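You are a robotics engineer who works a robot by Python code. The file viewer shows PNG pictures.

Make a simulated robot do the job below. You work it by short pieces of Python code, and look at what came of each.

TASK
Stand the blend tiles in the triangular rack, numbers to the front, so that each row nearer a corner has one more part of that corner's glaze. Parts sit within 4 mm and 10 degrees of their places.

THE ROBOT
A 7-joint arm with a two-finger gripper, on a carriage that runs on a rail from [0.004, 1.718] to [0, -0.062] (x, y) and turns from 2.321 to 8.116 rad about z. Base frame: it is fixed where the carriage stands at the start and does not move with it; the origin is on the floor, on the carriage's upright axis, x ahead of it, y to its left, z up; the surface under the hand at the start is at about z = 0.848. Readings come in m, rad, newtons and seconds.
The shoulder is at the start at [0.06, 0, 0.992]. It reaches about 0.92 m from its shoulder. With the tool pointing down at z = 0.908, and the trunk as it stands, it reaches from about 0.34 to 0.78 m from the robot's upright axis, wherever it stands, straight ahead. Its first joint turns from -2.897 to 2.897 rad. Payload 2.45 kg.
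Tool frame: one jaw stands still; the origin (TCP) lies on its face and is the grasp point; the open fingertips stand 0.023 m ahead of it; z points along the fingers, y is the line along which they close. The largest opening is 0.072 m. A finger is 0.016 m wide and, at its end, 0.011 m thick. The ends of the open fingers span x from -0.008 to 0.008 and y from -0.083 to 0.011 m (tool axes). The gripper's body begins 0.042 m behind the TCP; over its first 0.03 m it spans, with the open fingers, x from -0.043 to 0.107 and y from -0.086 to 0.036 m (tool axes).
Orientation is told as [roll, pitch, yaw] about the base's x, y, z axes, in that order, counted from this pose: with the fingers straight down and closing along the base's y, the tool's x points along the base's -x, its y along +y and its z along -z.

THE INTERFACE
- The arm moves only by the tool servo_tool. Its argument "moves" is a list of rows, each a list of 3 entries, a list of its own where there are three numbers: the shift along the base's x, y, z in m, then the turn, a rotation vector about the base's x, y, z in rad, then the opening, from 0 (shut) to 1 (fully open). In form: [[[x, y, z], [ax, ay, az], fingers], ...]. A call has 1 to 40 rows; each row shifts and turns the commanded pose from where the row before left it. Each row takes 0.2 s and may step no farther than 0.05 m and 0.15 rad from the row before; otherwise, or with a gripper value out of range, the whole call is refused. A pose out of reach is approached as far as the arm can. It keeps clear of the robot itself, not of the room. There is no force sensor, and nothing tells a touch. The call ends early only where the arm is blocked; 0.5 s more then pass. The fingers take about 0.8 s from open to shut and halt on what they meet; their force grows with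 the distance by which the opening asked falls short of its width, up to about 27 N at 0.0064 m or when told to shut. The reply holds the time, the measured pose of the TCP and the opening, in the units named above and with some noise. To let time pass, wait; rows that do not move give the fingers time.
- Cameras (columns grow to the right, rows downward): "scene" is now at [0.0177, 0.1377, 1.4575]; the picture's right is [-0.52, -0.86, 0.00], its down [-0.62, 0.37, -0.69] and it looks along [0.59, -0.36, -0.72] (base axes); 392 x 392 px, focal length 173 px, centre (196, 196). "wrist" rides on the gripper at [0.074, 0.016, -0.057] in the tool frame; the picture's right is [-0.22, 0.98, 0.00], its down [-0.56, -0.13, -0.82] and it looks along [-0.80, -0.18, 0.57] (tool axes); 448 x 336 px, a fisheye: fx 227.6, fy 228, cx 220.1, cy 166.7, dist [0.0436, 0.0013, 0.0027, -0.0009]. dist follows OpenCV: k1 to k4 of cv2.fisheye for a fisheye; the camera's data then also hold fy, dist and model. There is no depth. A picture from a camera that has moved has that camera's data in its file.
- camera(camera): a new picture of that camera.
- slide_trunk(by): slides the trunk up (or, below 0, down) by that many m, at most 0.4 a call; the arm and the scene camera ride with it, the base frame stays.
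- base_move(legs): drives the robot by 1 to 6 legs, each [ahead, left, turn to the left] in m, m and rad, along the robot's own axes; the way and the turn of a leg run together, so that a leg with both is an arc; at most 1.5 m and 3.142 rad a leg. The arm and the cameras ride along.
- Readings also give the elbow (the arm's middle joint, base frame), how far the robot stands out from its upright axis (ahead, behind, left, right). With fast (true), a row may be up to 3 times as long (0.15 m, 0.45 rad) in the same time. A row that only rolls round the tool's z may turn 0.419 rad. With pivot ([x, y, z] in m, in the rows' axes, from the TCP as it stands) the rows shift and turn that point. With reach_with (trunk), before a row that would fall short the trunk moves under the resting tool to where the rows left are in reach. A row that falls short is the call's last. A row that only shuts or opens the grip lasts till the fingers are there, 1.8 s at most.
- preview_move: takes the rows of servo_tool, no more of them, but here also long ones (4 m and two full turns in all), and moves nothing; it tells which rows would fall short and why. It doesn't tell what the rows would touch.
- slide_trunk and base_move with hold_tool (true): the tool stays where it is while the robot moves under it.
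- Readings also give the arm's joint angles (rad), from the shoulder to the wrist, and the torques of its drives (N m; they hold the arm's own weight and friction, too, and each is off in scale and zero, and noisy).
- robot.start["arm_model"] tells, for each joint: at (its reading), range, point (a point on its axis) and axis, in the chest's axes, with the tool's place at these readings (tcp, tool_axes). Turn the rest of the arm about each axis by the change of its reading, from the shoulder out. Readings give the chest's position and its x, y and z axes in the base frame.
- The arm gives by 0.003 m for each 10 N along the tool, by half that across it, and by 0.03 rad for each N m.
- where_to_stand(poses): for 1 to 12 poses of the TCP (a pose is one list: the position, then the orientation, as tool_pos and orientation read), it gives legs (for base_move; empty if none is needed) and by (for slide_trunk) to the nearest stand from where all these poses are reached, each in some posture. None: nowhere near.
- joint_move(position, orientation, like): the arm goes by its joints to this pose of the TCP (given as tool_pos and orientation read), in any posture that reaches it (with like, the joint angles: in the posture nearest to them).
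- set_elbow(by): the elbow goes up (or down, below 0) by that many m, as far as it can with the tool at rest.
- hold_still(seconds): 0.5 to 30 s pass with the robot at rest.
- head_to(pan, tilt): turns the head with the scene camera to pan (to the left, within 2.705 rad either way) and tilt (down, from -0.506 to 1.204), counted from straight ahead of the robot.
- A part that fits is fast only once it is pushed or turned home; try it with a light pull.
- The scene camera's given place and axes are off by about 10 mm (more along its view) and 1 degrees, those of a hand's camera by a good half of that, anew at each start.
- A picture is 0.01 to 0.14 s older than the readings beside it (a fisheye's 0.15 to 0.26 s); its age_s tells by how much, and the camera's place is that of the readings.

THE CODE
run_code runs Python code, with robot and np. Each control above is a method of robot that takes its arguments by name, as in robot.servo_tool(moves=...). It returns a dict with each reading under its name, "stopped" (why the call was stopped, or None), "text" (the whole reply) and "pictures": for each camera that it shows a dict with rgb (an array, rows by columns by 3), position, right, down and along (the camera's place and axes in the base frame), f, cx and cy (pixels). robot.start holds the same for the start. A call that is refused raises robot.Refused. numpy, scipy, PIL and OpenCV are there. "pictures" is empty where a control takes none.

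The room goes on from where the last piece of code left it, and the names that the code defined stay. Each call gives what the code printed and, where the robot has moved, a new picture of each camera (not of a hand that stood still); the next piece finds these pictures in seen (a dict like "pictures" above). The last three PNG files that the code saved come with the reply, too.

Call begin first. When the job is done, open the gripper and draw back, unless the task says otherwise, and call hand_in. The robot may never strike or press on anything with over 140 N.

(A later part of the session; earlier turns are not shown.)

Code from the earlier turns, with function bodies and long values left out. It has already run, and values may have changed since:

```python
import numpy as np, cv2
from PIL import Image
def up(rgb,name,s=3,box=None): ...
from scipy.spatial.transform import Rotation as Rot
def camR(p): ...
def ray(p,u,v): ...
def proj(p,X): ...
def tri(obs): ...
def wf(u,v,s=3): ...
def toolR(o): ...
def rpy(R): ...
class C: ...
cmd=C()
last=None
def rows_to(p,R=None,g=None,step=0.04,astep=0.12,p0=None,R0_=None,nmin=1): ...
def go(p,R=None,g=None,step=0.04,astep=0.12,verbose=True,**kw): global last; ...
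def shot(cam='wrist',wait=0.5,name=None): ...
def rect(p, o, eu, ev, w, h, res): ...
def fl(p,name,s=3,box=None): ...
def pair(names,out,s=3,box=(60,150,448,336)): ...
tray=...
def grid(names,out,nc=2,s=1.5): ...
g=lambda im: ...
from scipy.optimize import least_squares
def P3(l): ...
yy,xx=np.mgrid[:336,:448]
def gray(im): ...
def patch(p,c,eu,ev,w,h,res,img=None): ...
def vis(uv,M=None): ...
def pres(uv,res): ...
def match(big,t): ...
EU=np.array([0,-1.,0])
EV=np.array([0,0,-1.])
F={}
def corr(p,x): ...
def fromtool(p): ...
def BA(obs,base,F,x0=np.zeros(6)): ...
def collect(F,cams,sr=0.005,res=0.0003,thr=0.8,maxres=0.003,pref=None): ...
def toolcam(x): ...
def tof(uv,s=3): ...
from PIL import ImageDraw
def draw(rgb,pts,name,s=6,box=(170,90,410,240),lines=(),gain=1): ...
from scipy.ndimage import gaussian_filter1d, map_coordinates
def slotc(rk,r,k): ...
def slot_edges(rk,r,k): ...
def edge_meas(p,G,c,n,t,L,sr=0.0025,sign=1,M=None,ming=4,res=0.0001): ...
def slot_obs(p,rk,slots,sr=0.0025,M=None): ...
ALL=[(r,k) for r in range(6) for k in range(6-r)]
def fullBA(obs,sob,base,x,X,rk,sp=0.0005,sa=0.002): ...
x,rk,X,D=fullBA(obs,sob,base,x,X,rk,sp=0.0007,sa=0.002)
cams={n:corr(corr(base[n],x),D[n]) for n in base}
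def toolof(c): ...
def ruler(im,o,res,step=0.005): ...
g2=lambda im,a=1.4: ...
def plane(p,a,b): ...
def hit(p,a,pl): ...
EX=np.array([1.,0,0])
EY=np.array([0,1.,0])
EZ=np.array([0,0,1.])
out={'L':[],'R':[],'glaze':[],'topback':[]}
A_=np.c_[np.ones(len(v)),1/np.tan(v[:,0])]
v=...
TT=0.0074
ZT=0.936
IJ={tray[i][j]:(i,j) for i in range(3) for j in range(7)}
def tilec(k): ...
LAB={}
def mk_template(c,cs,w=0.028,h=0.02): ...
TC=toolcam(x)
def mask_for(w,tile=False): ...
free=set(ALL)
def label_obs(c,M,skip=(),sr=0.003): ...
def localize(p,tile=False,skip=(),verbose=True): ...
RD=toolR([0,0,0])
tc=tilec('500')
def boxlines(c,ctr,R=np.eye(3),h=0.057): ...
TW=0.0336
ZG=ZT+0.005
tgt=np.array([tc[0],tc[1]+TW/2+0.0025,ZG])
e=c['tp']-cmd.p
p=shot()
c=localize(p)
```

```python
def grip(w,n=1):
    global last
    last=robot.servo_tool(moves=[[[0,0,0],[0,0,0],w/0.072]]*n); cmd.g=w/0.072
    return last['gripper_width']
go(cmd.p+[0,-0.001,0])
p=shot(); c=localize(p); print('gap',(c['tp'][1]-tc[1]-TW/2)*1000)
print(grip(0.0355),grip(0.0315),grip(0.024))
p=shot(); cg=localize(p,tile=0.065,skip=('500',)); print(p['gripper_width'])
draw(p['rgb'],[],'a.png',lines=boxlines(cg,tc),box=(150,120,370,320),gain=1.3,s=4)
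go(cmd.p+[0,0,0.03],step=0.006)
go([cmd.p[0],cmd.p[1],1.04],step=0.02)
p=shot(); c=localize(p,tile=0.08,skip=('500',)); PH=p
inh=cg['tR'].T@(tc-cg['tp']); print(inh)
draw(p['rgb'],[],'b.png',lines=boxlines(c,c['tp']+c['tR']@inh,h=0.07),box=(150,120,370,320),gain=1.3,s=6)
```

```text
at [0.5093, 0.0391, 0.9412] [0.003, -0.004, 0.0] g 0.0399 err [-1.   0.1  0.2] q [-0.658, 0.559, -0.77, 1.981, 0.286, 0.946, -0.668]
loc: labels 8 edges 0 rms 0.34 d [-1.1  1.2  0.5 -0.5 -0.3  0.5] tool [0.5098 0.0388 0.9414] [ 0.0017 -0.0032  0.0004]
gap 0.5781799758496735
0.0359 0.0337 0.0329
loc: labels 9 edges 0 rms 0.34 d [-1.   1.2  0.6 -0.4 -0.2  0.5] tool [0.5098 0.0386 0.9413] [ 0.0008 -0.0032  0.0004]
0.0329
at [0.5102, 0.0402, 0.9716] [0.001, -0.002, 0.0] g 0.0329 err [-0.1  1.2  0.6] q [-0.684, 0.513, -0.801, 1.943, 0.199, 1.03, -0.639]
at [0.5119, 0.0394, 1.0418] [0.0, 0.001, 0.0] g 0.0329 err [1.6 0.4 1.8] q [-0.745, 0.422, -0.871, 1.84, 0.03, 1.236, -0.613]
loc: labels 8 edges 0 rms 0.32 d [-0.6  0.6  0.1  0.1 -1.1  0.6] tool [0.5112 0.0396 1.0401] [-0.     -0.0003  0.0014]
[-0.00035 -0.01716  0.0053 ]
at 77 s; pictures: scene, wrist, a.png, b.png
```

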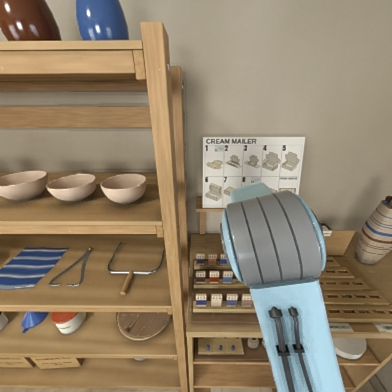

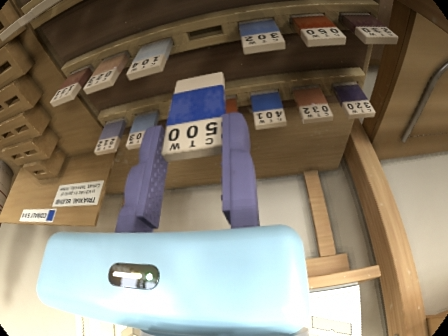

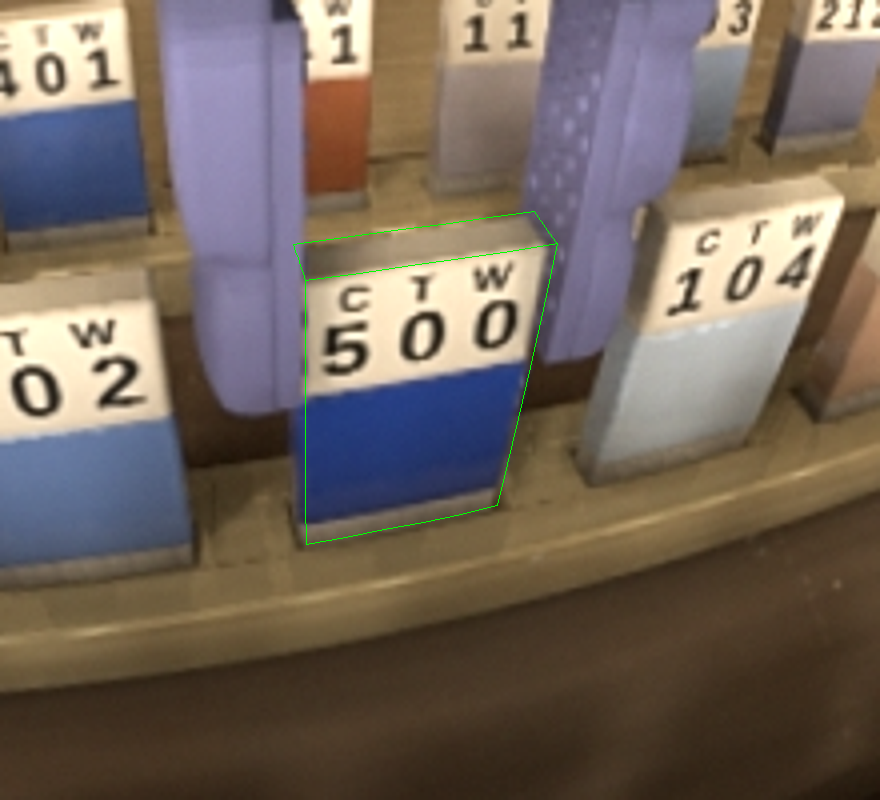

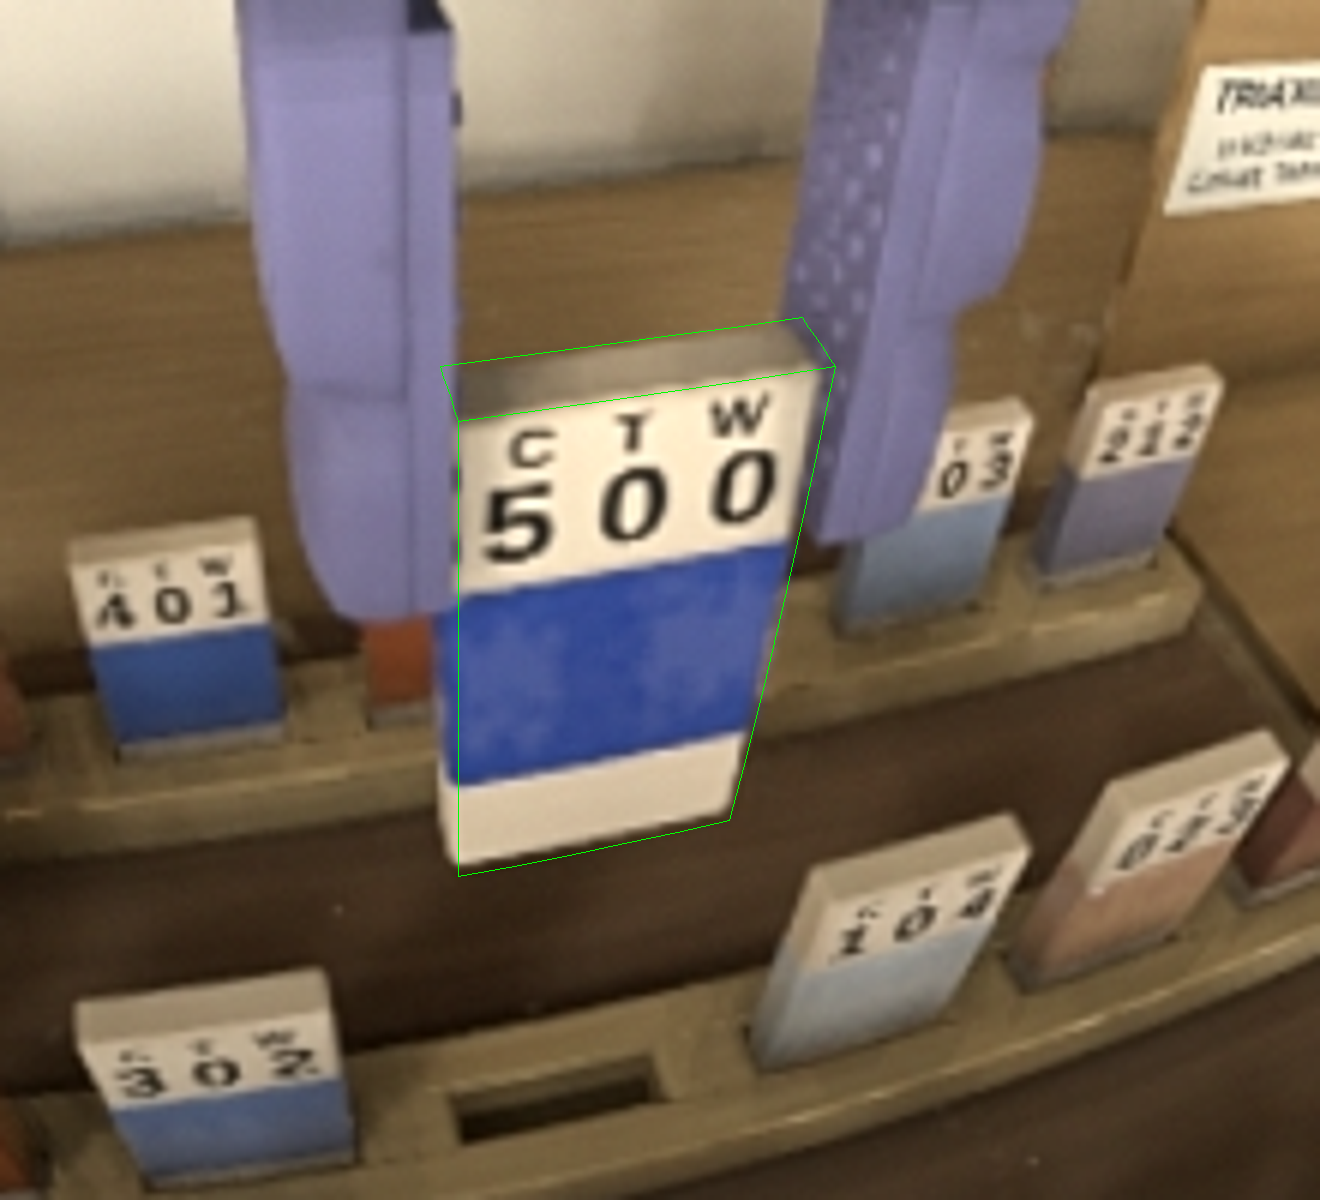

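```python
TW=0.034
Rin0=cg['tR'].T@np.eye(3)   # tile axes (base-like) in tool frame
def tcam(p):
    q=dict(TC); q['rgb']=p['rgb']; return q
M0=np.zeros((336,448),np.uint8)
def chan_edge(q,c,n,t,L,sr):
    # colour-gradient edge
    s=np.arange(-sr,sr+1e-9,0.0001); l=np.linspace(-L/2,L/2,max(5,int(L/0.0005)))
    uv=proj(q,c+s[:,None,None]*n+l[None,:,None]*t)
    I=np.stack([map_coordinates(q['rgb'][...,k].astype(np.float32),[uv[...,1],uv[...,0]],order=3,prefilter=False,mode='nearest').mean(1) for k in range(3)],1)
    d=np.linalg.norm(np.gradient(I,axis=0),axis=1); i=d.argmax()
    if i<2 or i>len(s)-3: return None
    tt=proj(q,c+t*0.001)-proj(q,c-t*0.001); tt/=np.linalg.norm(tt); nn=np.array([-tt[1],tt[0]])
    ppm=abs((proj(q,c+n*0.001)-proj(q,c-n*0.001))@nn)/0.002
    off=s[i]+0.0001*(d[i-1]-d[i+1])/(2*(d[i-1]-2*d[i]+d[i+1]))
    return proj(q,c+n*off),nn,d[i]/0.0001/ppm,off
q=tcam(PH); ex,ey,ez=Rin0.T; o=inh+[0,0.0008,0]
for nm,cc,n_,t_,L,sr in [('topback',o+ex*TT/2,ex,ey,0.02,0.002),('topfront',o-ex*TT/2,ez,ey,0.02,0.002)]+[(f'{z} {b}',o-ex*TT/2-ez*z+ey*b,ez,ey,0.01,0.003) for z in(0.021,0.053,0.068) for b in(0.009,-0.009)]+[(f'R{z}',o-ex*TT/2-ez*z-ey*TW/2,ey,ez,0.008,0.002) for z in (0.03,0.045,0.061)]+[(f'Lb{z}',o+ex*TT/2-ez*z+ey*TW/2,ey,ez,0.006,0.002) for z in (0.035,0.045,0.061)]:
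    m_=chan_edge(q,cc,n_,t_,L,sr); print(nm,None if m_ is None else (round(m_[3]*1000,2),round(m_[2])))
print(slotc(rk,5,0))
```

```text
topback (np.float64(-0.65), 28)
topfront (np.float64(0.29), 47)
0.021 0.009 (np.float64(0.37), 82)
0.021 -0.009 (np.float64(0.31), 83)
0.053 0.009 (np.float64(1.65), 86)
0.053 -0.009 (np.float64(1.7), 84)
0.068 0.009 (np.float64(0.98), 108)
0.068 -0.009 (np.float64(1.07), 96)
R0.03 (np.float64(0.12), 23)
R0.045 (np.float64(0.3), 22)
R0.061 (np.float64(0.41), 94)
Lb0.035 (np.float64(0.13), 23)
Lb0.045 (np.float64(0.25), 26)
Lb0.061 (np.float64(-0.05), 73)
[ 0.64291 -0.3504   0.90935]
at 77 s; pictures: none, as the robot has not moved
```

```python
dep=[]
for n in ['d1','d2','d8','d3','r1','r2','d6']:
    p=cams[n];G=gray(p['rgb'])
    for r,k in ALL:
        c_,n_,t_,L=slot_edges(rk,r,k)[0]; d=p['position']-c_
        a=-d[0]/d[2]
        if 0.25<a<0.5 and abs(d[1])<0.1:
            m_=edge_meas(p,G,c_-[0,0,0.013],EZ,t_,0.016,0.006,1,ming=4)
            if m_: dep.append((r,round((0.013-m_[3])*1000,1)))
print(dep)
TT=0.007;TH=0.0672;ZT=0.9363
def inhand(p,o0,Rin0,verbose=True):
    q=tcam(p); v=np.zeros(6)
    def pose(v): return o0+v[:3],Rot.from_rotvec(v[3:]).as_matrix()@Rin0
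    def edges(v):
        o,R=pose(v); ex,ey,ez=R.T; f=o-ex*TT/2
        E=[(f+ey*b-ez*z,ez,ey,0.01) for z in(0,0.0209,0.0516,TH) for b in(0.009,-0.009)]
        E+=[(f-ez*z-ey*TW/2,ey,ez,0.008) for z in (0.03,0.045,0.06)]+[(o+ex*TT/2-ez*z+ey*TW/2,ey,ez,0.006) for z in (0.04,0.06)]
        return E
    for it in range(2):
        ob=[(i,chan_edge(q,*e,0.003 if (it==0 and i<8) else 0.0015)) for i,e in enumerate(edges(v))]; ob=[(i,m_) for i,m_ in ob if m_ and m_[2]>8]
        def res(v,split=False):
            E=edges(v); r=np.array([(proj(q,E[i][0])-m_[0])@m_[1]/(0.25 if m_[2]>30 else 0.6) for i,m_ in ob])
            if split: return r
            return np.r_[np.sign(r)*np.sqrt(np.log1p((r/2)**2))*2,v[0]/0.001,v[1]/0.0005,v[2]/0.0004,v[3]/0.005,v[4]/0.02,v[5]/0.01]
        v=least_squares(res,v,x_scale=0.001).x
    o,R=pose(v)
    if verbose: print('inhand n',len(ob),'rms',np.round(np.sqrt((res(v,True)**2).mean()),2),'v',np.round(v*1000,1),'bottom',np.round((o-R[:,2]*TH)*1000,1))
    return o,R
o0=inh+[0.0002,0.0005,-0.0003]
hold=inhand(PH,o0,Rin0)
Rrack=Rot.from_rotvec([0,0,rk[3]]).as_matrix()
def place_pose(hold,r,k,above):
    o,R=hold; Rt=Rrack@R.T; b=o-R[:,2]*TH
    return slotc(rk,r,k)+[0,0,above]-Rt@b,Rt
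P_,R_=place_pose(hold,5,0,0.008); print(P_,rpy(R_))
go([0.52,-0.05,1.07]); go([0.60,P_[1],1.07],R_); go([P_[0],P_[1],1.03],step=0.02)
p=shot(); c=localize(p,tile=0.08,skip=('500',))
def slotlines(c,r,k):
    E=slot_edges(rk,r,k); return [(proj(c,np.linspace(e[0]-e[2]*h_/2,e[0]+e[2]*h_/2,5)),'red') for e,h_ in zip(E,[rk[7],rk[7],rk[8],rk[8]])]
def showhold(p,c,hold,r,k,name,s=6):
    return draw(p['rgb'],[],name,lines=boxlines(c,c['tp']+c['tR']@hold[0],c['tR']@hold[1],h=TH)+slotlines(c,r,k),box=(170,150,340,330),gain=1.4,s=s)
showhold(p,c,hold,5,0,'a.png',5)
```

```text
[(1, np.float64(12.1)), (1, np.float64(12.3)), (1, np.float64(12.2)), (0, np.float64(12.0)), (0, np.float64(12.2)), (0, np.float64(12.1)), (0, np.float64(12.1)), (1, np.float64(11.6)), (0, np.float64(12.0)), (0, np.float64(11.8)), (3, np.float64(12.0)), (4, np.float64(12.1)), (4, np.float64(11.9))]
inhand n 13 rms 0.5 v [-0.1  0.4  0.2 -1.2  0.4 -4.4] bottom [ -0.  -16.3  72.4]
[ 0.64288 -0.33412  0.98972] [-0.00032 -0.00357 -0.01505]
at [0.5182, -0.0492, 1.0691] [0.001, 0.0, 0.0] g 0.0329 err [-1.8  0.8 -0.9] q [-0.534, 0.405, -0.86, 1.758, -0.038, 1.339, -0.808]
at [0.5983, -0.3343, 1.0698] [0.003, -0.006, -0.013] g 0.0329 err [-1.7 -0.2 -0.2] q [0.271, 0.836, -0.698, 0.951, -0.061, 1.808, -1.375]
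at [0.6428, -0.334, 1.0312] [0.003, -0.006, -0.015] g 0.0329 err [-0.1  0.1  1.2] q [0.305, 0.977, -0.665, 0.763, -0.04, 1.845, -1.314]
loc: labels 2 edges 6 rms 0.58 d [-0.9 -0.4 -0.5 -0.6 -0.2 -0.2] tool [ 0.6427 -0.3341  1.0303] [ 0.0029 -0.0026 -0.0153]
at 82 s; pictures: scene, wrist, a.png
```

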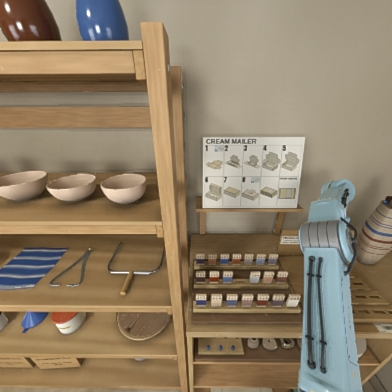

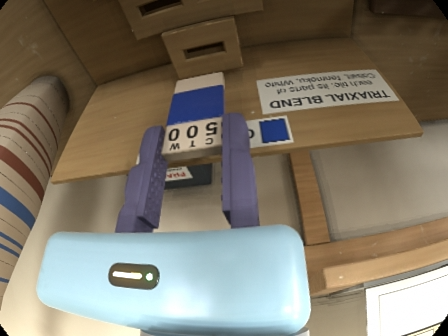

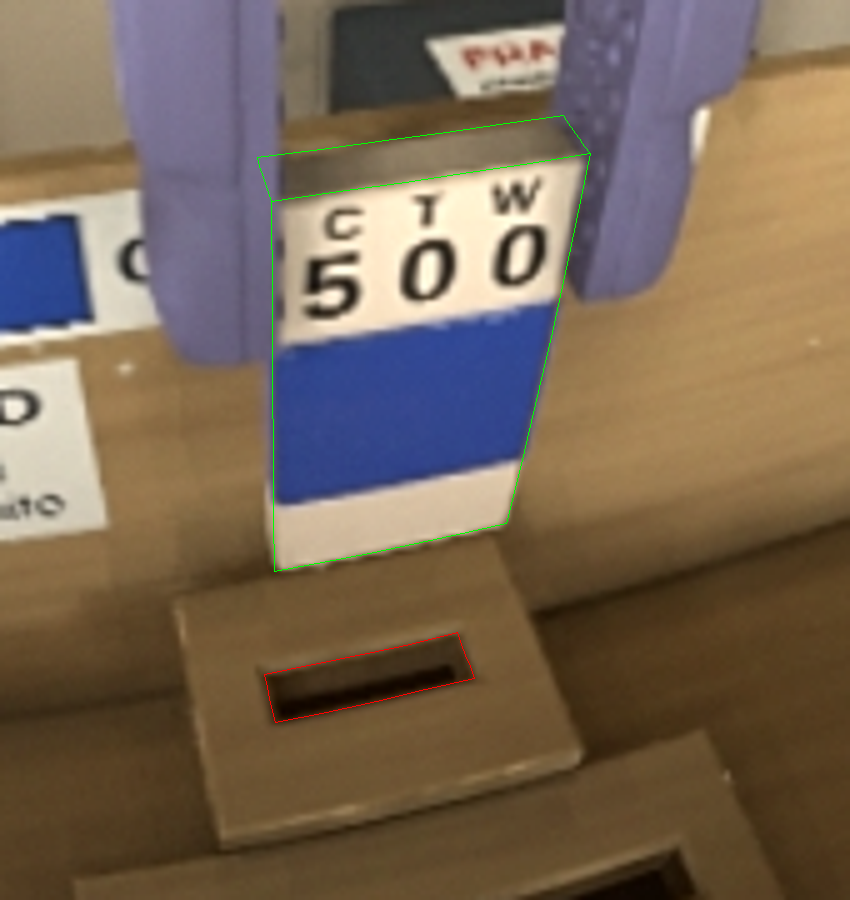

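```python
def onx(c,u,v,x0):
    d=ray(c,u,v); return c['position']+d*(x0-c['position'][0])/d[0]
print('board top',onx(c,300,148.5,0.675),onx(c,100,176,0.675))
def bottom_err(c,hold,r,k):
    o,R=hold; b=c['tp']+c['tR']@(o-R[:,2]*TH); Rw=c['tR']@R
    return b-slotc(rk,r,k),Rot.from_matrix(Rw@Rrack.T).as_rotvec()
go(P_,step=0.01)
p=shot(); c=localize(p,tile=0.075,skip=('500',)); hold=inhand(p,o0,Rin0)
e,a=bottom_err(c,hold,5,0); print(np.round(e*1000,2),a)
showhold(p,c,hold,5,0,'a.png',5)
```

```text
board top [ 0.675   -0.2902   1.00641] [ 0.675   -0.44382  1.00546]
at [0.6426, -0.3337, 0.9905] [0.003, -0.006, -0.013] g 0.0329 err [-0.3  0.4  0.8] q [0.269, 0.998, -0.695, 0.874, 0.059, 1.709, -1.295]
loc: labels 2 edges 6 rms 0.42 d [-0.6 -0.5 -0.  -0.3 -0.4 -0.3] tool [ 0.642  -0.3342  0.9898] [ 0.004  -0.0038 -0.0157]
inhand n 13 rms 1.0 v [-0.1  0.2  0.3 -2.  -2.7 -2.6] bottom [ -0.2 -16.3  72.5]
[-0.71  0.15  7.89] [ 0.0051  -0.0034  -0.00239]
at 84 s; pictures: scene, wrist, a.png
```

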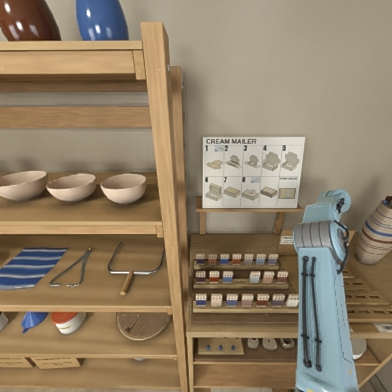

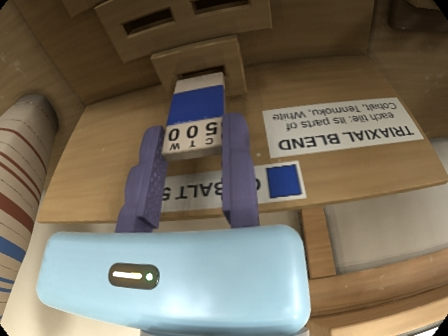

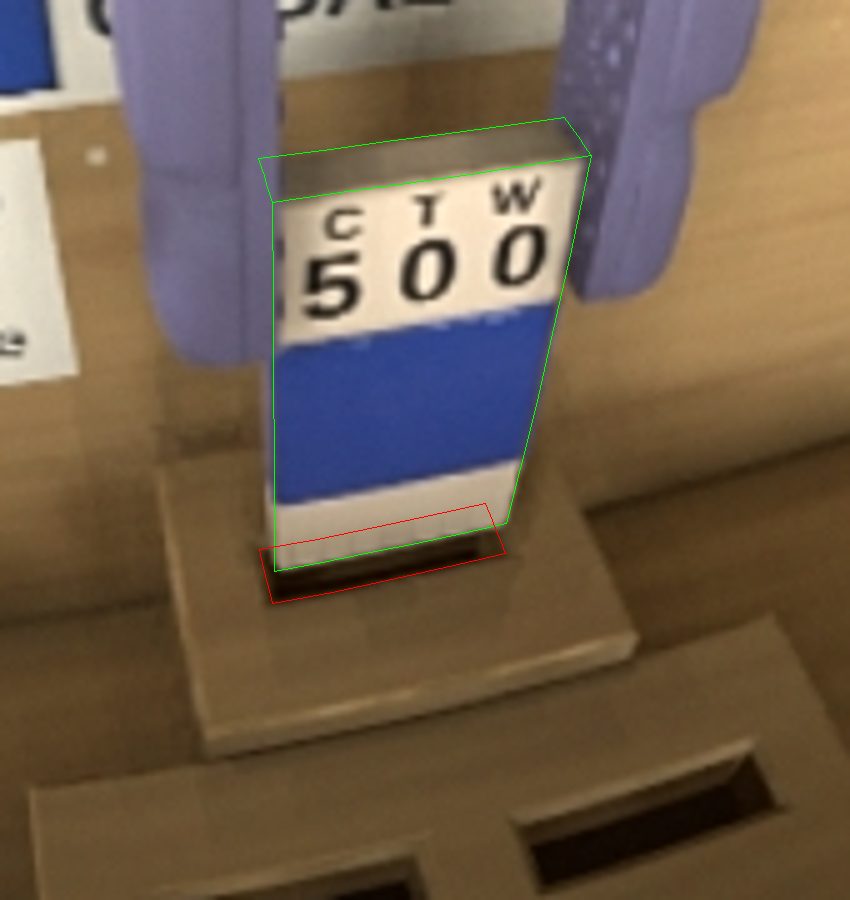

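```python
go(cmd.p+[0.0006,0,-0.004],step=0.004,verbose=False)
go(cmd.p+[0,0,-0.008],step=0.003); print(last['joint torques'])
p=shot(); c=localize(p,tile=0.075,skip=('500',))
e,a=bottom_err(c,hold,5,0); print(np.round(e*1000,2),a)
showhold(p,c,hold,5,0,'a.png',4)
if e[2]<-0.0025:
    go(cmd.p+[0,0,-0.012-e[2]],step=0.003); print(last['joint torques'])
    p=shot(); c=localize(p,tile=0.075,skip=('500',))
    e,a=bottom_err(c,hold,5,0); print(np.round(e*1000,2),a)
    showhold(p,c,hold,5,0,'b.png',4)
```

```text
at [0.6435, -0.3331, 0.978] [0.003, -0.004, -0.015] g 0.0329 err [0.  1.  0.3] q [0.265, 1.007, -0.689, 0.894, 0.075, 1.674, -1.285]
[-0.05, -27.63, -4.29, -6.68, 0.1, -0.17, 0.11]
loc: labels 2 edges 6 rms 0.81 d [-0.5  0.2 -0.  -0.3 -0.4  1.3] tool [ 0.6429 -0.3336  0.9777] [ 0.0015 -0.0036 -0.0148]
[ 0.16  0.51 -4.23] [ 0.00259 -0.00313 -0.00143]
at [0.6442, -0.3344, 0.9701] [0.003, -0.006, -0.015] g 0.0329 err [ 0.7 -0.3  0.2] q [0.264, 1.012, -0.686, 0.909, 0.087, 1.648, -1.279]
[-0.02, -27.37, -4.57, -6.59, 0.06, -0.1, 0.08]
loc: labels 2 edges 6 rms 0.86 d [ 0.1 -0.1 -0.  -0.2 -0.3  0.9] tool [ 0.6428 -0.3339  0.9705] [ 0.0013 -0.0039 -0.0151]
[  0.12   0.22 -11.42] [ 0.00242 -0.00349 -0.00179]
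at 87 s; pictures: scene, wrist, a.png, b.png
```

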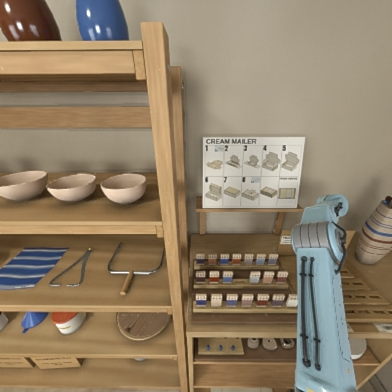

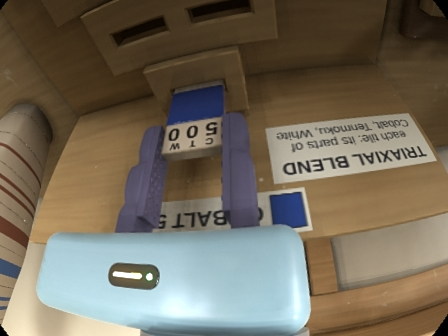

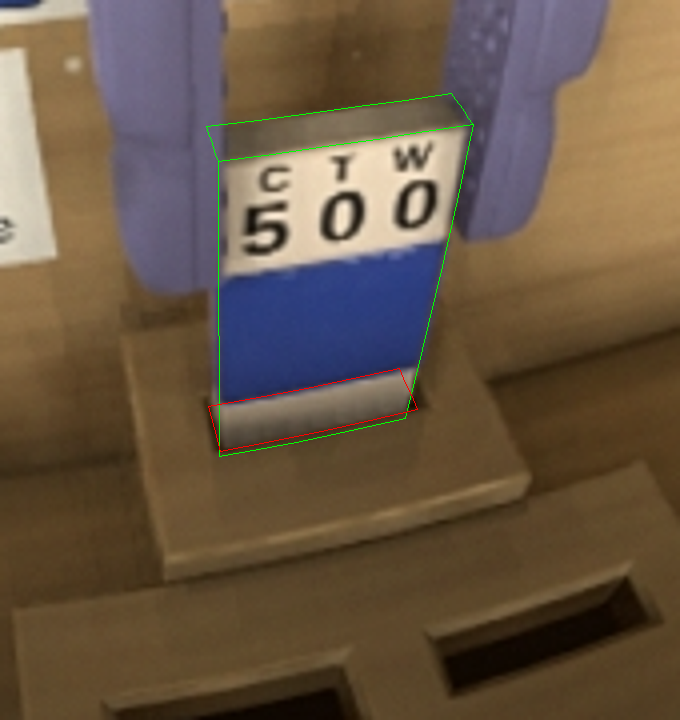

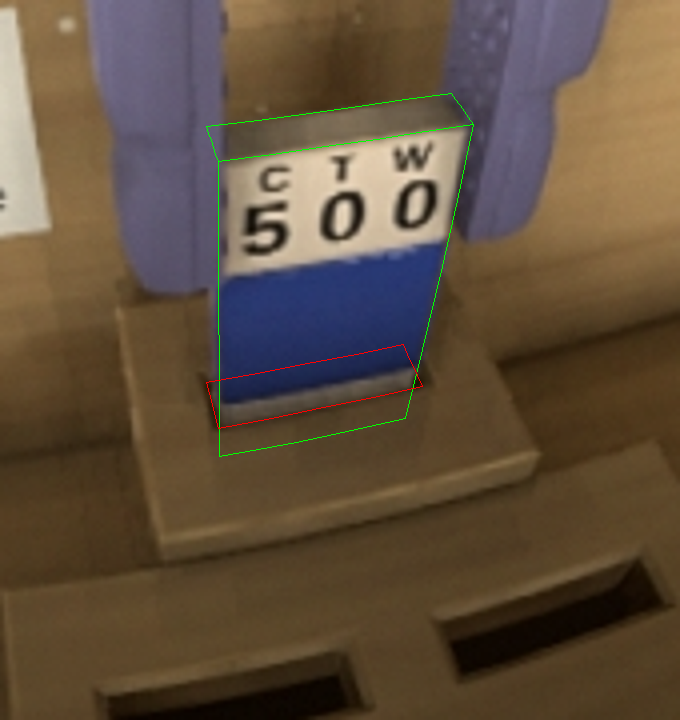

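```python
print(grip(0.040))
go(cmd.p+[0,0.0018,0],step=0.002)
p=shot(); c=localize(p,tile=0.075,skip=('500',))
seat=lambda r,k: slotc(rk,r,k)+[0,0,-0.012+TH]
draw(p['rgb'],[],'a.png',lines=boxlines(c,seat(5,0),Rrack,h=0.055),box=(170,150,340,330),gain=1.4,s=4)
go(cmd.p+[0,0,0.03],step=0.008)
LAB['500']['c']=seat(5,0)+(LAB['500']['c']-tilec('500')); old500=LAB.pop('500'); free.discard((5,0))
go([0.60,cmd.p[1],1.04])
p=shot(); c=localize(p)
draw(p['rgb'],[],'b.png',lines=boxlines(c,seat(5,0),Rrack,h=0.055),box=(170,150,340,330),gain=1.4,s=4)
```

```text
0.0398
at [0.6433, -0.3322, 0.9682] [0.001, -0.006, -0.015] g 0.0398 err [-0.2  0.1 -1.7] q [0.258, 1.009, -0.686, 0.918, 0.091, 1.641, -1.276]
loc: labels 2 edges 6 rms 0.58 d [ 0.1 -0.2  0.5 -0.6 -0.2  0. ] tool [ 0.6427 -0.3324  0.9698] [ 0.0025 -0.0035 -0.0157]
at [0.6413, -0.3319, 0.9998] [0.001, -0.006, -0.013] g 0.0398 err [-2.2  0.4 -0.1] q [0.272, 0.988, -0.684, 0.857, 0.033, 1.733, -1.293]
at [0.5994, -0.3319, 1.0391] [0.001, -0.007, -0.013] g 0.0398 err [-0.6  0.4 -0.9] q [0.243, 0.845, -0.698, 1.045, 0.002, 1.686, -1.339]
loc: labels 2 edges 10 rms 0.88 d [ 0.3 -0.3 -0.4 -0.3  0.2 -0. ] tool [ 0.5982 -0.3314  1.0388] [ 0.0016 -0.0036 -0.0147]
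at 91 s; pictures: scene, wrist, a.png, b.png
```

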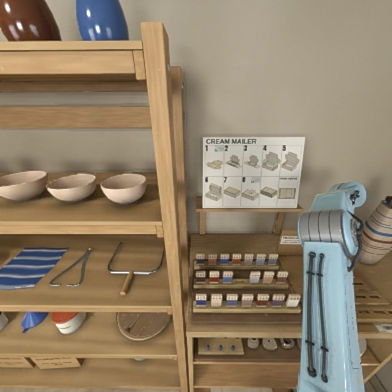

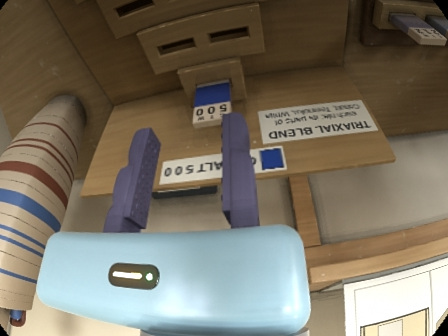

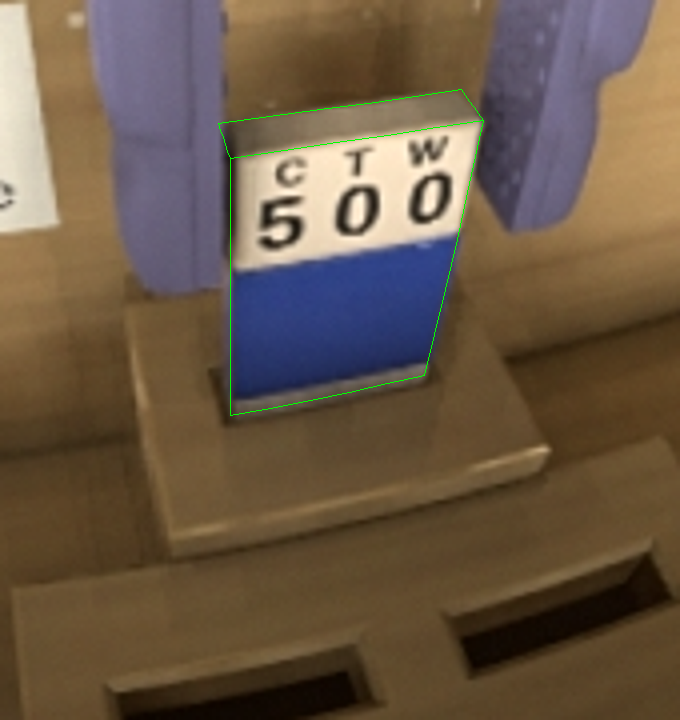

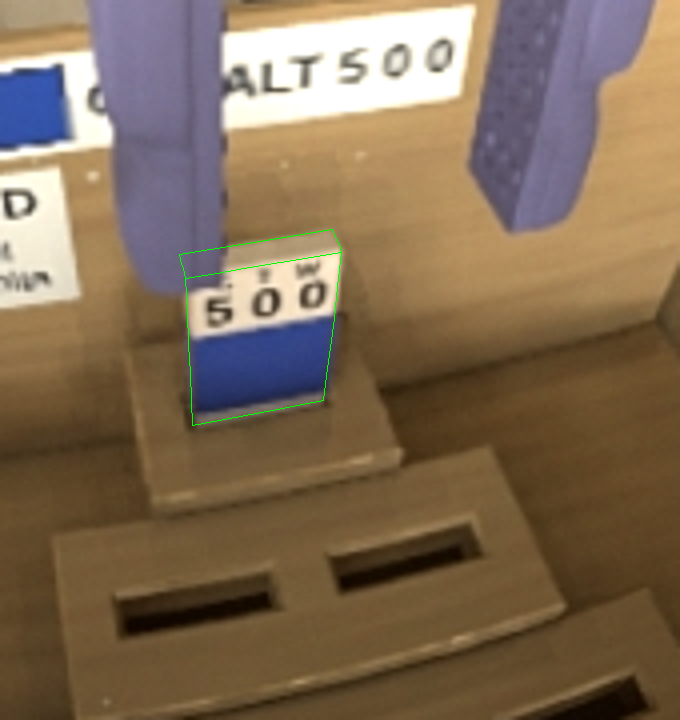

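```python
go([0.55,-0.15,1.04],RD); go([0.42,0.12,1.02]); go([0.42,0.13,0.99])
robot.head_to(pan=0.05,tilt=0.65)
s=shot('scene'); print({k:v for k,v in s.items() if k!='rgb'})
am=robot.start['arm_model']
def fk(q,chest):
    T=np.eye(4); pts=[];axs=[]
    for i in range(7):
        a=np.array(am['axis'][i]);a=a/np.linalg.norm(a);pt=np.array(am['point'][i])
        pts.append(T[:3,:3]@pt+T[:3,3]+chest);axs.append(T[:3,:3]@a)
        R=Rot.from_rotvec(a*(q[i]-am['at'][i])).as_matrix(); M=np.eye(4);M[:3,:3]=R;M[:3,3]=pt-R@pt; T=T@M
    return np.array(pts),np.array(axs),T[:3,:3]@np.array(am['tcp'])+T[:3,3]+chest
pp,aa,tp=fk(last['joint angles'],np.array(last['chest position'])); print(pp,aa,tp)
im=Image.fromarray(s['rgb']).crop((130,120,290,300)).resize((160*7,180*7),Image.BICUBIC); d=ImageDraw.Draw(im)
cv_=lambda X_:tuple((proj(s,X_)-[130,120]+.5)*7-.5)
for z in [1.03,1.07,1.10,1.14,1.18,1.22]:
    for dy in [0,0.04,0.06,0.08]:
        a=cv_([tp[0],tp[1]+dy,z]); d.ellipse([a[0]-2,a[1]-2,a[0]+2,a[1]+2],fill='red')
d.line([cv_([0.435,0.245,0.85]),cv_([0.435,0.245,1.3])],fill='lime');d.line([cv_([0.495,0.245,0.85]),cv_([0.495,0.245,1.3])],fill='lime')
im.save('a.png')
```

```text
at [0.5502, -0.1485, 1.038] [0.0, 0.002, 0.0] g 0.0398 err [ 0.2  1.5 -2. ] q [-0.255, 0.562, -0.82, 1.627, 0.058, 1.356, -1.058]
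at [0.4175, 0.1215, 1.0198] [0.0, 0.002, 0.0] g 0.0398 err [-2.5  1.5 -0.2] q [-1.133, 0.271, -0.944, 2.11, 0.002, 1.042, -0.255]
at [0.4184, 0.1301, 0.9914] [0.001, 0.004, 0.0] g 0.0398 err [-1.6  0.1  1.4] q [-1.089, 0.332, -0.894, 2.143, 0.103, 0.958, -0.283]
{'position': array([0.0386, 0.1894, 1.4717]), 'right': array([ 0.0489, -0.9988,  0.    ]), 'down': array([-0.6052, -0.0296, -0.7955]), 'along': array([ 0.7945,  0.0389, -0.606 ]), 'f': 173.4, 'cx': 196.0, 'cy': 196.0, 'age_s': 0.114, 'tool_pos': [0.4182, 0.1305, 0.9912], 'orientation': [0.001, 0.004, 0.002], 'gripper_width': 0.0398, 'joint angles': [-1.091, 0.332, -0.894, 2.143, 0.103, 0.956, -0.281], 'cmdp': array([0.42, 0.13, 0.99]), 'cmdR': array([[-1.,  0.,  0.],
       [ 0.,  1.,  0.],
       [ 0.,  0., -1.]])}
[[0.0599  0.0006  0.8234 ]
 [0.0599  0.0006  0.9918 ]
 [0.07829 0.03578 1.10695]
 [0.15819 0.12407 1.36766]
 [0.25877 0.13481 1.32299]
 [0.41954 0.13065 1.17235]
 [0.41934 0.13071 1.10235]] [[ 0.       0.      -1.     ]
 [-0.88614  0.46343  0.     ]
 [ 0.15103  0.28889  0.94537]
 [-0.21341  0.94333 -0.25412]
 [ 0.72969 -0.01911 -0.68351]
 [ 0.23902  0.83246 -0.49988]
 [-0.00284  0.00113 -1.     ]] [0.41902 0.13082 0.99075]
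at 97 s; pictures: scene, wrist, a.png
```

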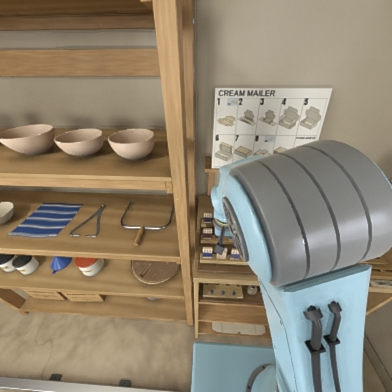

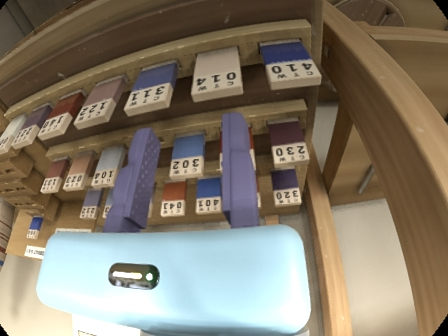

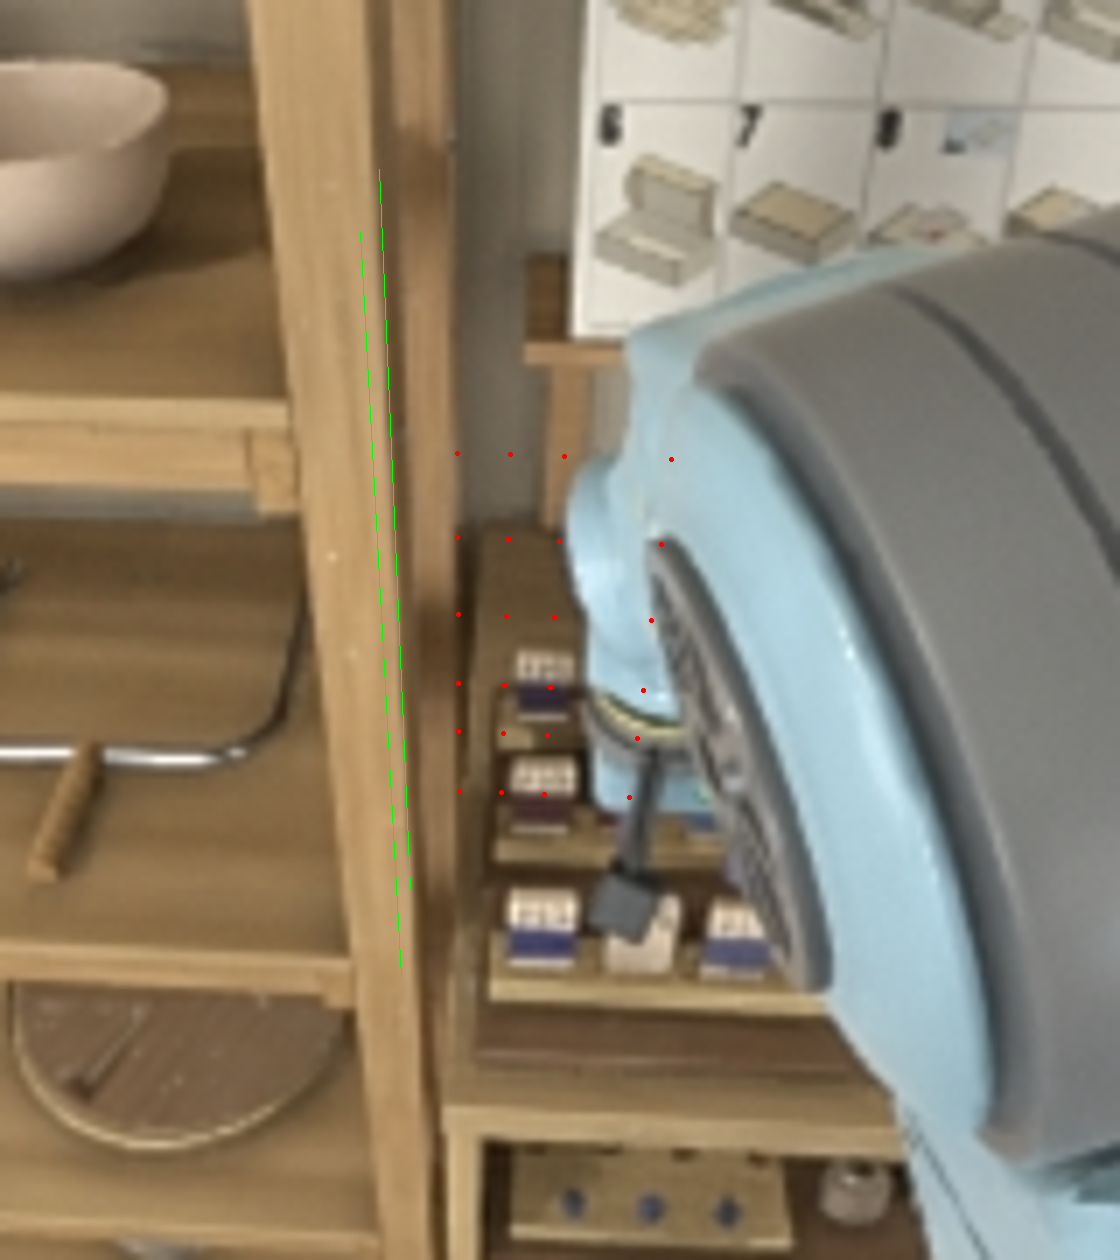

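```python
RT=toolR([0,0,np.pi/2])
go([0.43,0.05,1.03],g=0.016/0.072)
go([0.43,0.05,1.03],RT)
print(last['elbow'])
r=robot.set_elbow(by=0.05); print(r['text'])
```

```text
at [0.43, 0.0508, 1.0304] [0.001, 0.002, 0.002] g 0.0157 err [0.  0.8 0.4] q [-0.951, 0.236, -0.948, 2.107, -0.044, 1.068, -0.424]
at [0.4296, 0.0507, 1.0284] [0.0, 0.001, 1.576] g 0.0157 err [-0.4  0.7 -1.6] q [-0.677, 0.178, -0.607, 2.112, -0.15, 1.037, -1.857]
[0.1559, 0.0463, 1.3849]
t: 101.6
tool_pos: [0.4295, 0.0506, 1.0283]
orientation: [-0.001, 0.002, 1.572]
gripper_width: 0.0157
joint angles: [-0.677, 0.178, -0.607, 2.112, -0.15, 1.037, -1.854]
joint torques: [0.13, -10.86, -1.13, -7.34, 0.04, -0.04, 0.08]
elbow: [0.1559, 0.0463, 1.3849]
out of reach, approached as far as the arm can: row 1
trunk travel left (down, up): [-0.475, 0.115]
robot x, y, heading: [-0.0015, -0.0011, -0.001]
stands out: [0.507, 0.228, 1.928, 0.272]
chest position: [-0.0, 0.0008, 0.992]
chest axes: [[1.0, 0.0, 0.0], [0.0, 1.0, 0.0], [0.0, 0.0, 1.0]]
head pan, tilt: [0.049, 0.651]
at 102 s; pictures: scene, wrist
```

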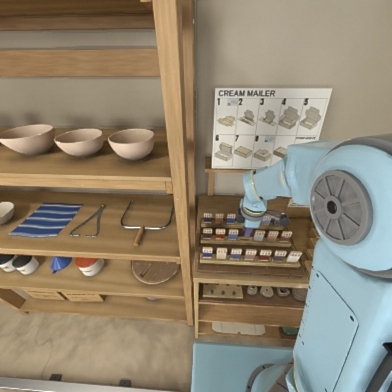

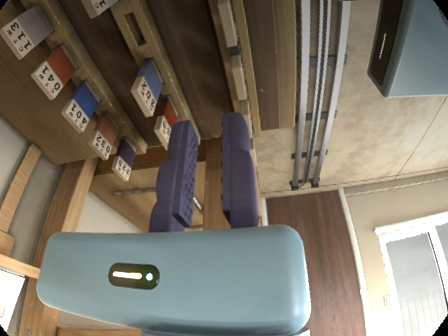

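```python
robot.head_to(pan=0.15,tilt=0.65)
tc=tilec('410'); print(tc)
xf=tc[0]-TT/2
go([xf-0.003,0.14,0.99]); print(last['elbow'])
s=shot('scene'); up(s['rgb'],'a.png',6,(150,130,330,290))
```

```text
[0.42031 0.17765 0.9363 ]
at [0.4148, 0.1418, 0.9894] [-0.001, 0.004, 1.572] g 0.0157 err [ 1.   1.8 -0.6] q [-0.857, 0.269, -0.555, 2.149, -0.04, 0.902, -1.632]
[0.1654, 0.0939, 1.3717]
at 104 s; pictures: scene, wrist, a.png
```

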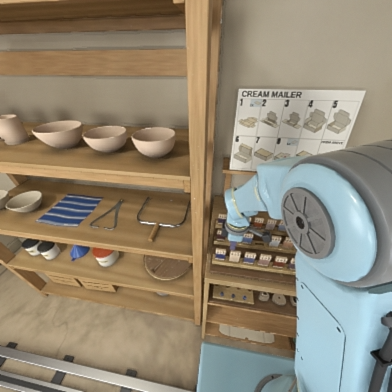

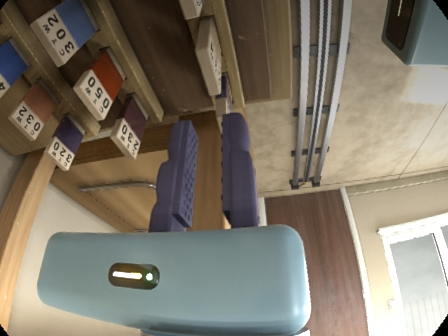

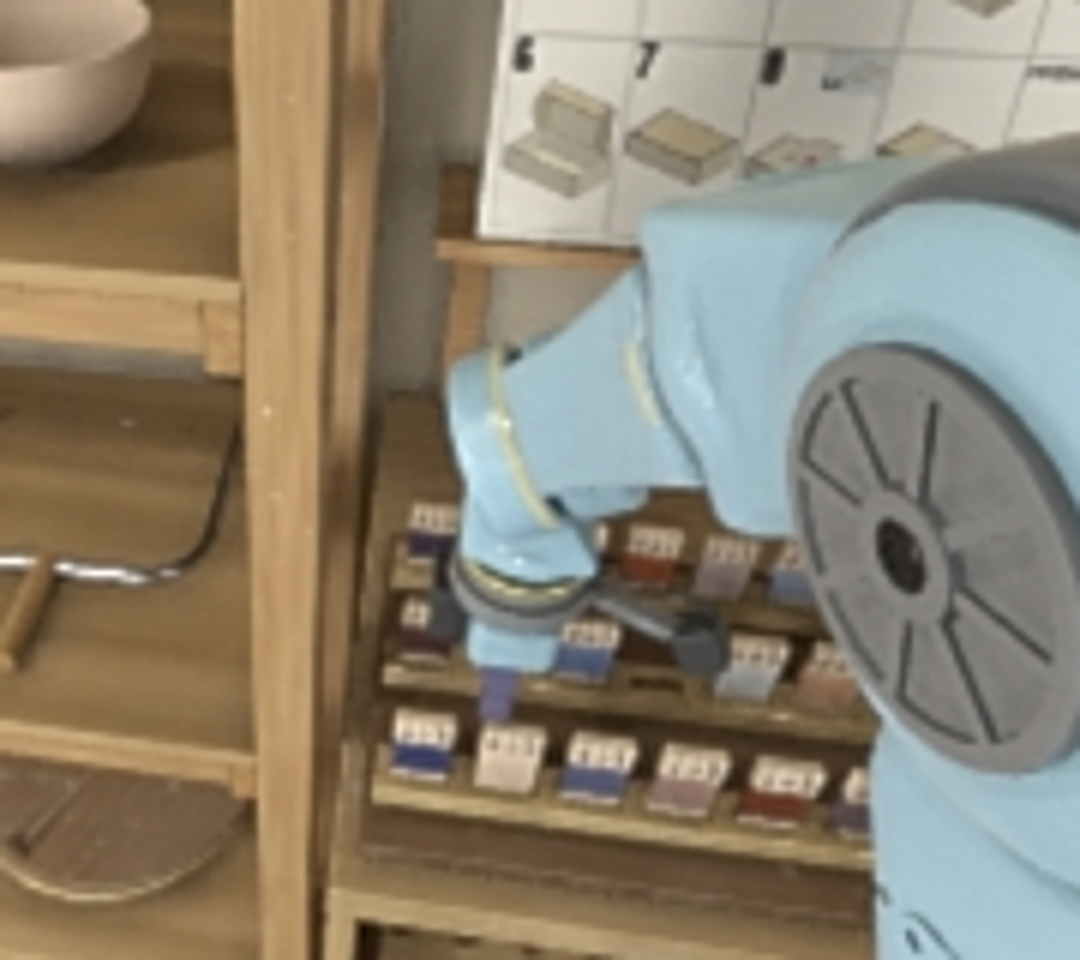

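```python
go([xf-0.004,tc[1]-0.002,0.985],step=0.02); go([xf-0.004,tc[1]-0.002,ZT+0.029],step=0.01)
p=shot(); c=localize(p)
tgt=np.array([xf-0.004,tc[1]-0.002,ZT+0.011]); print('off',np.round((c['tp']-tgt)*1000,2))
draw(p['rgb'],[],'a.png',lines=boxlines(c,tc),box=(150,130,330,330),gain=1.3,s=5)
s=shot('scene'); up(s['rgb'],'b.png',4,(150,130,330,290))
```

```text
at [0.4142, 0.1772, 0.9825] [-0.001, 0.004, 1.572] g 0.0157 err [ 1.4  1.5 -2.5] q [-0.902, 0.304, -0.522, 2.114, -0.028, 0.902, -1.562]
at [0.4139, 0.1768, 0.9655] [-0.001, 0.002, 1.572] g 0.0157 err [1.1 1.2 0.2] q [-0.913, 0.335, -0.541, 2.142, 0.033, 0.846, -1.588]
loc: labels 3 edges 0 rms 0.78 d [-0.6  0.9 -1.1 -0.4 -0.7 -0.2] tool [0.4135 0.1755 0.9647] [-0.0013  0.0025  1.5727]
off [ 0.69 -0.18 17.43]
at 107 s; pictures: scene, wrist, a.png, b.png
```

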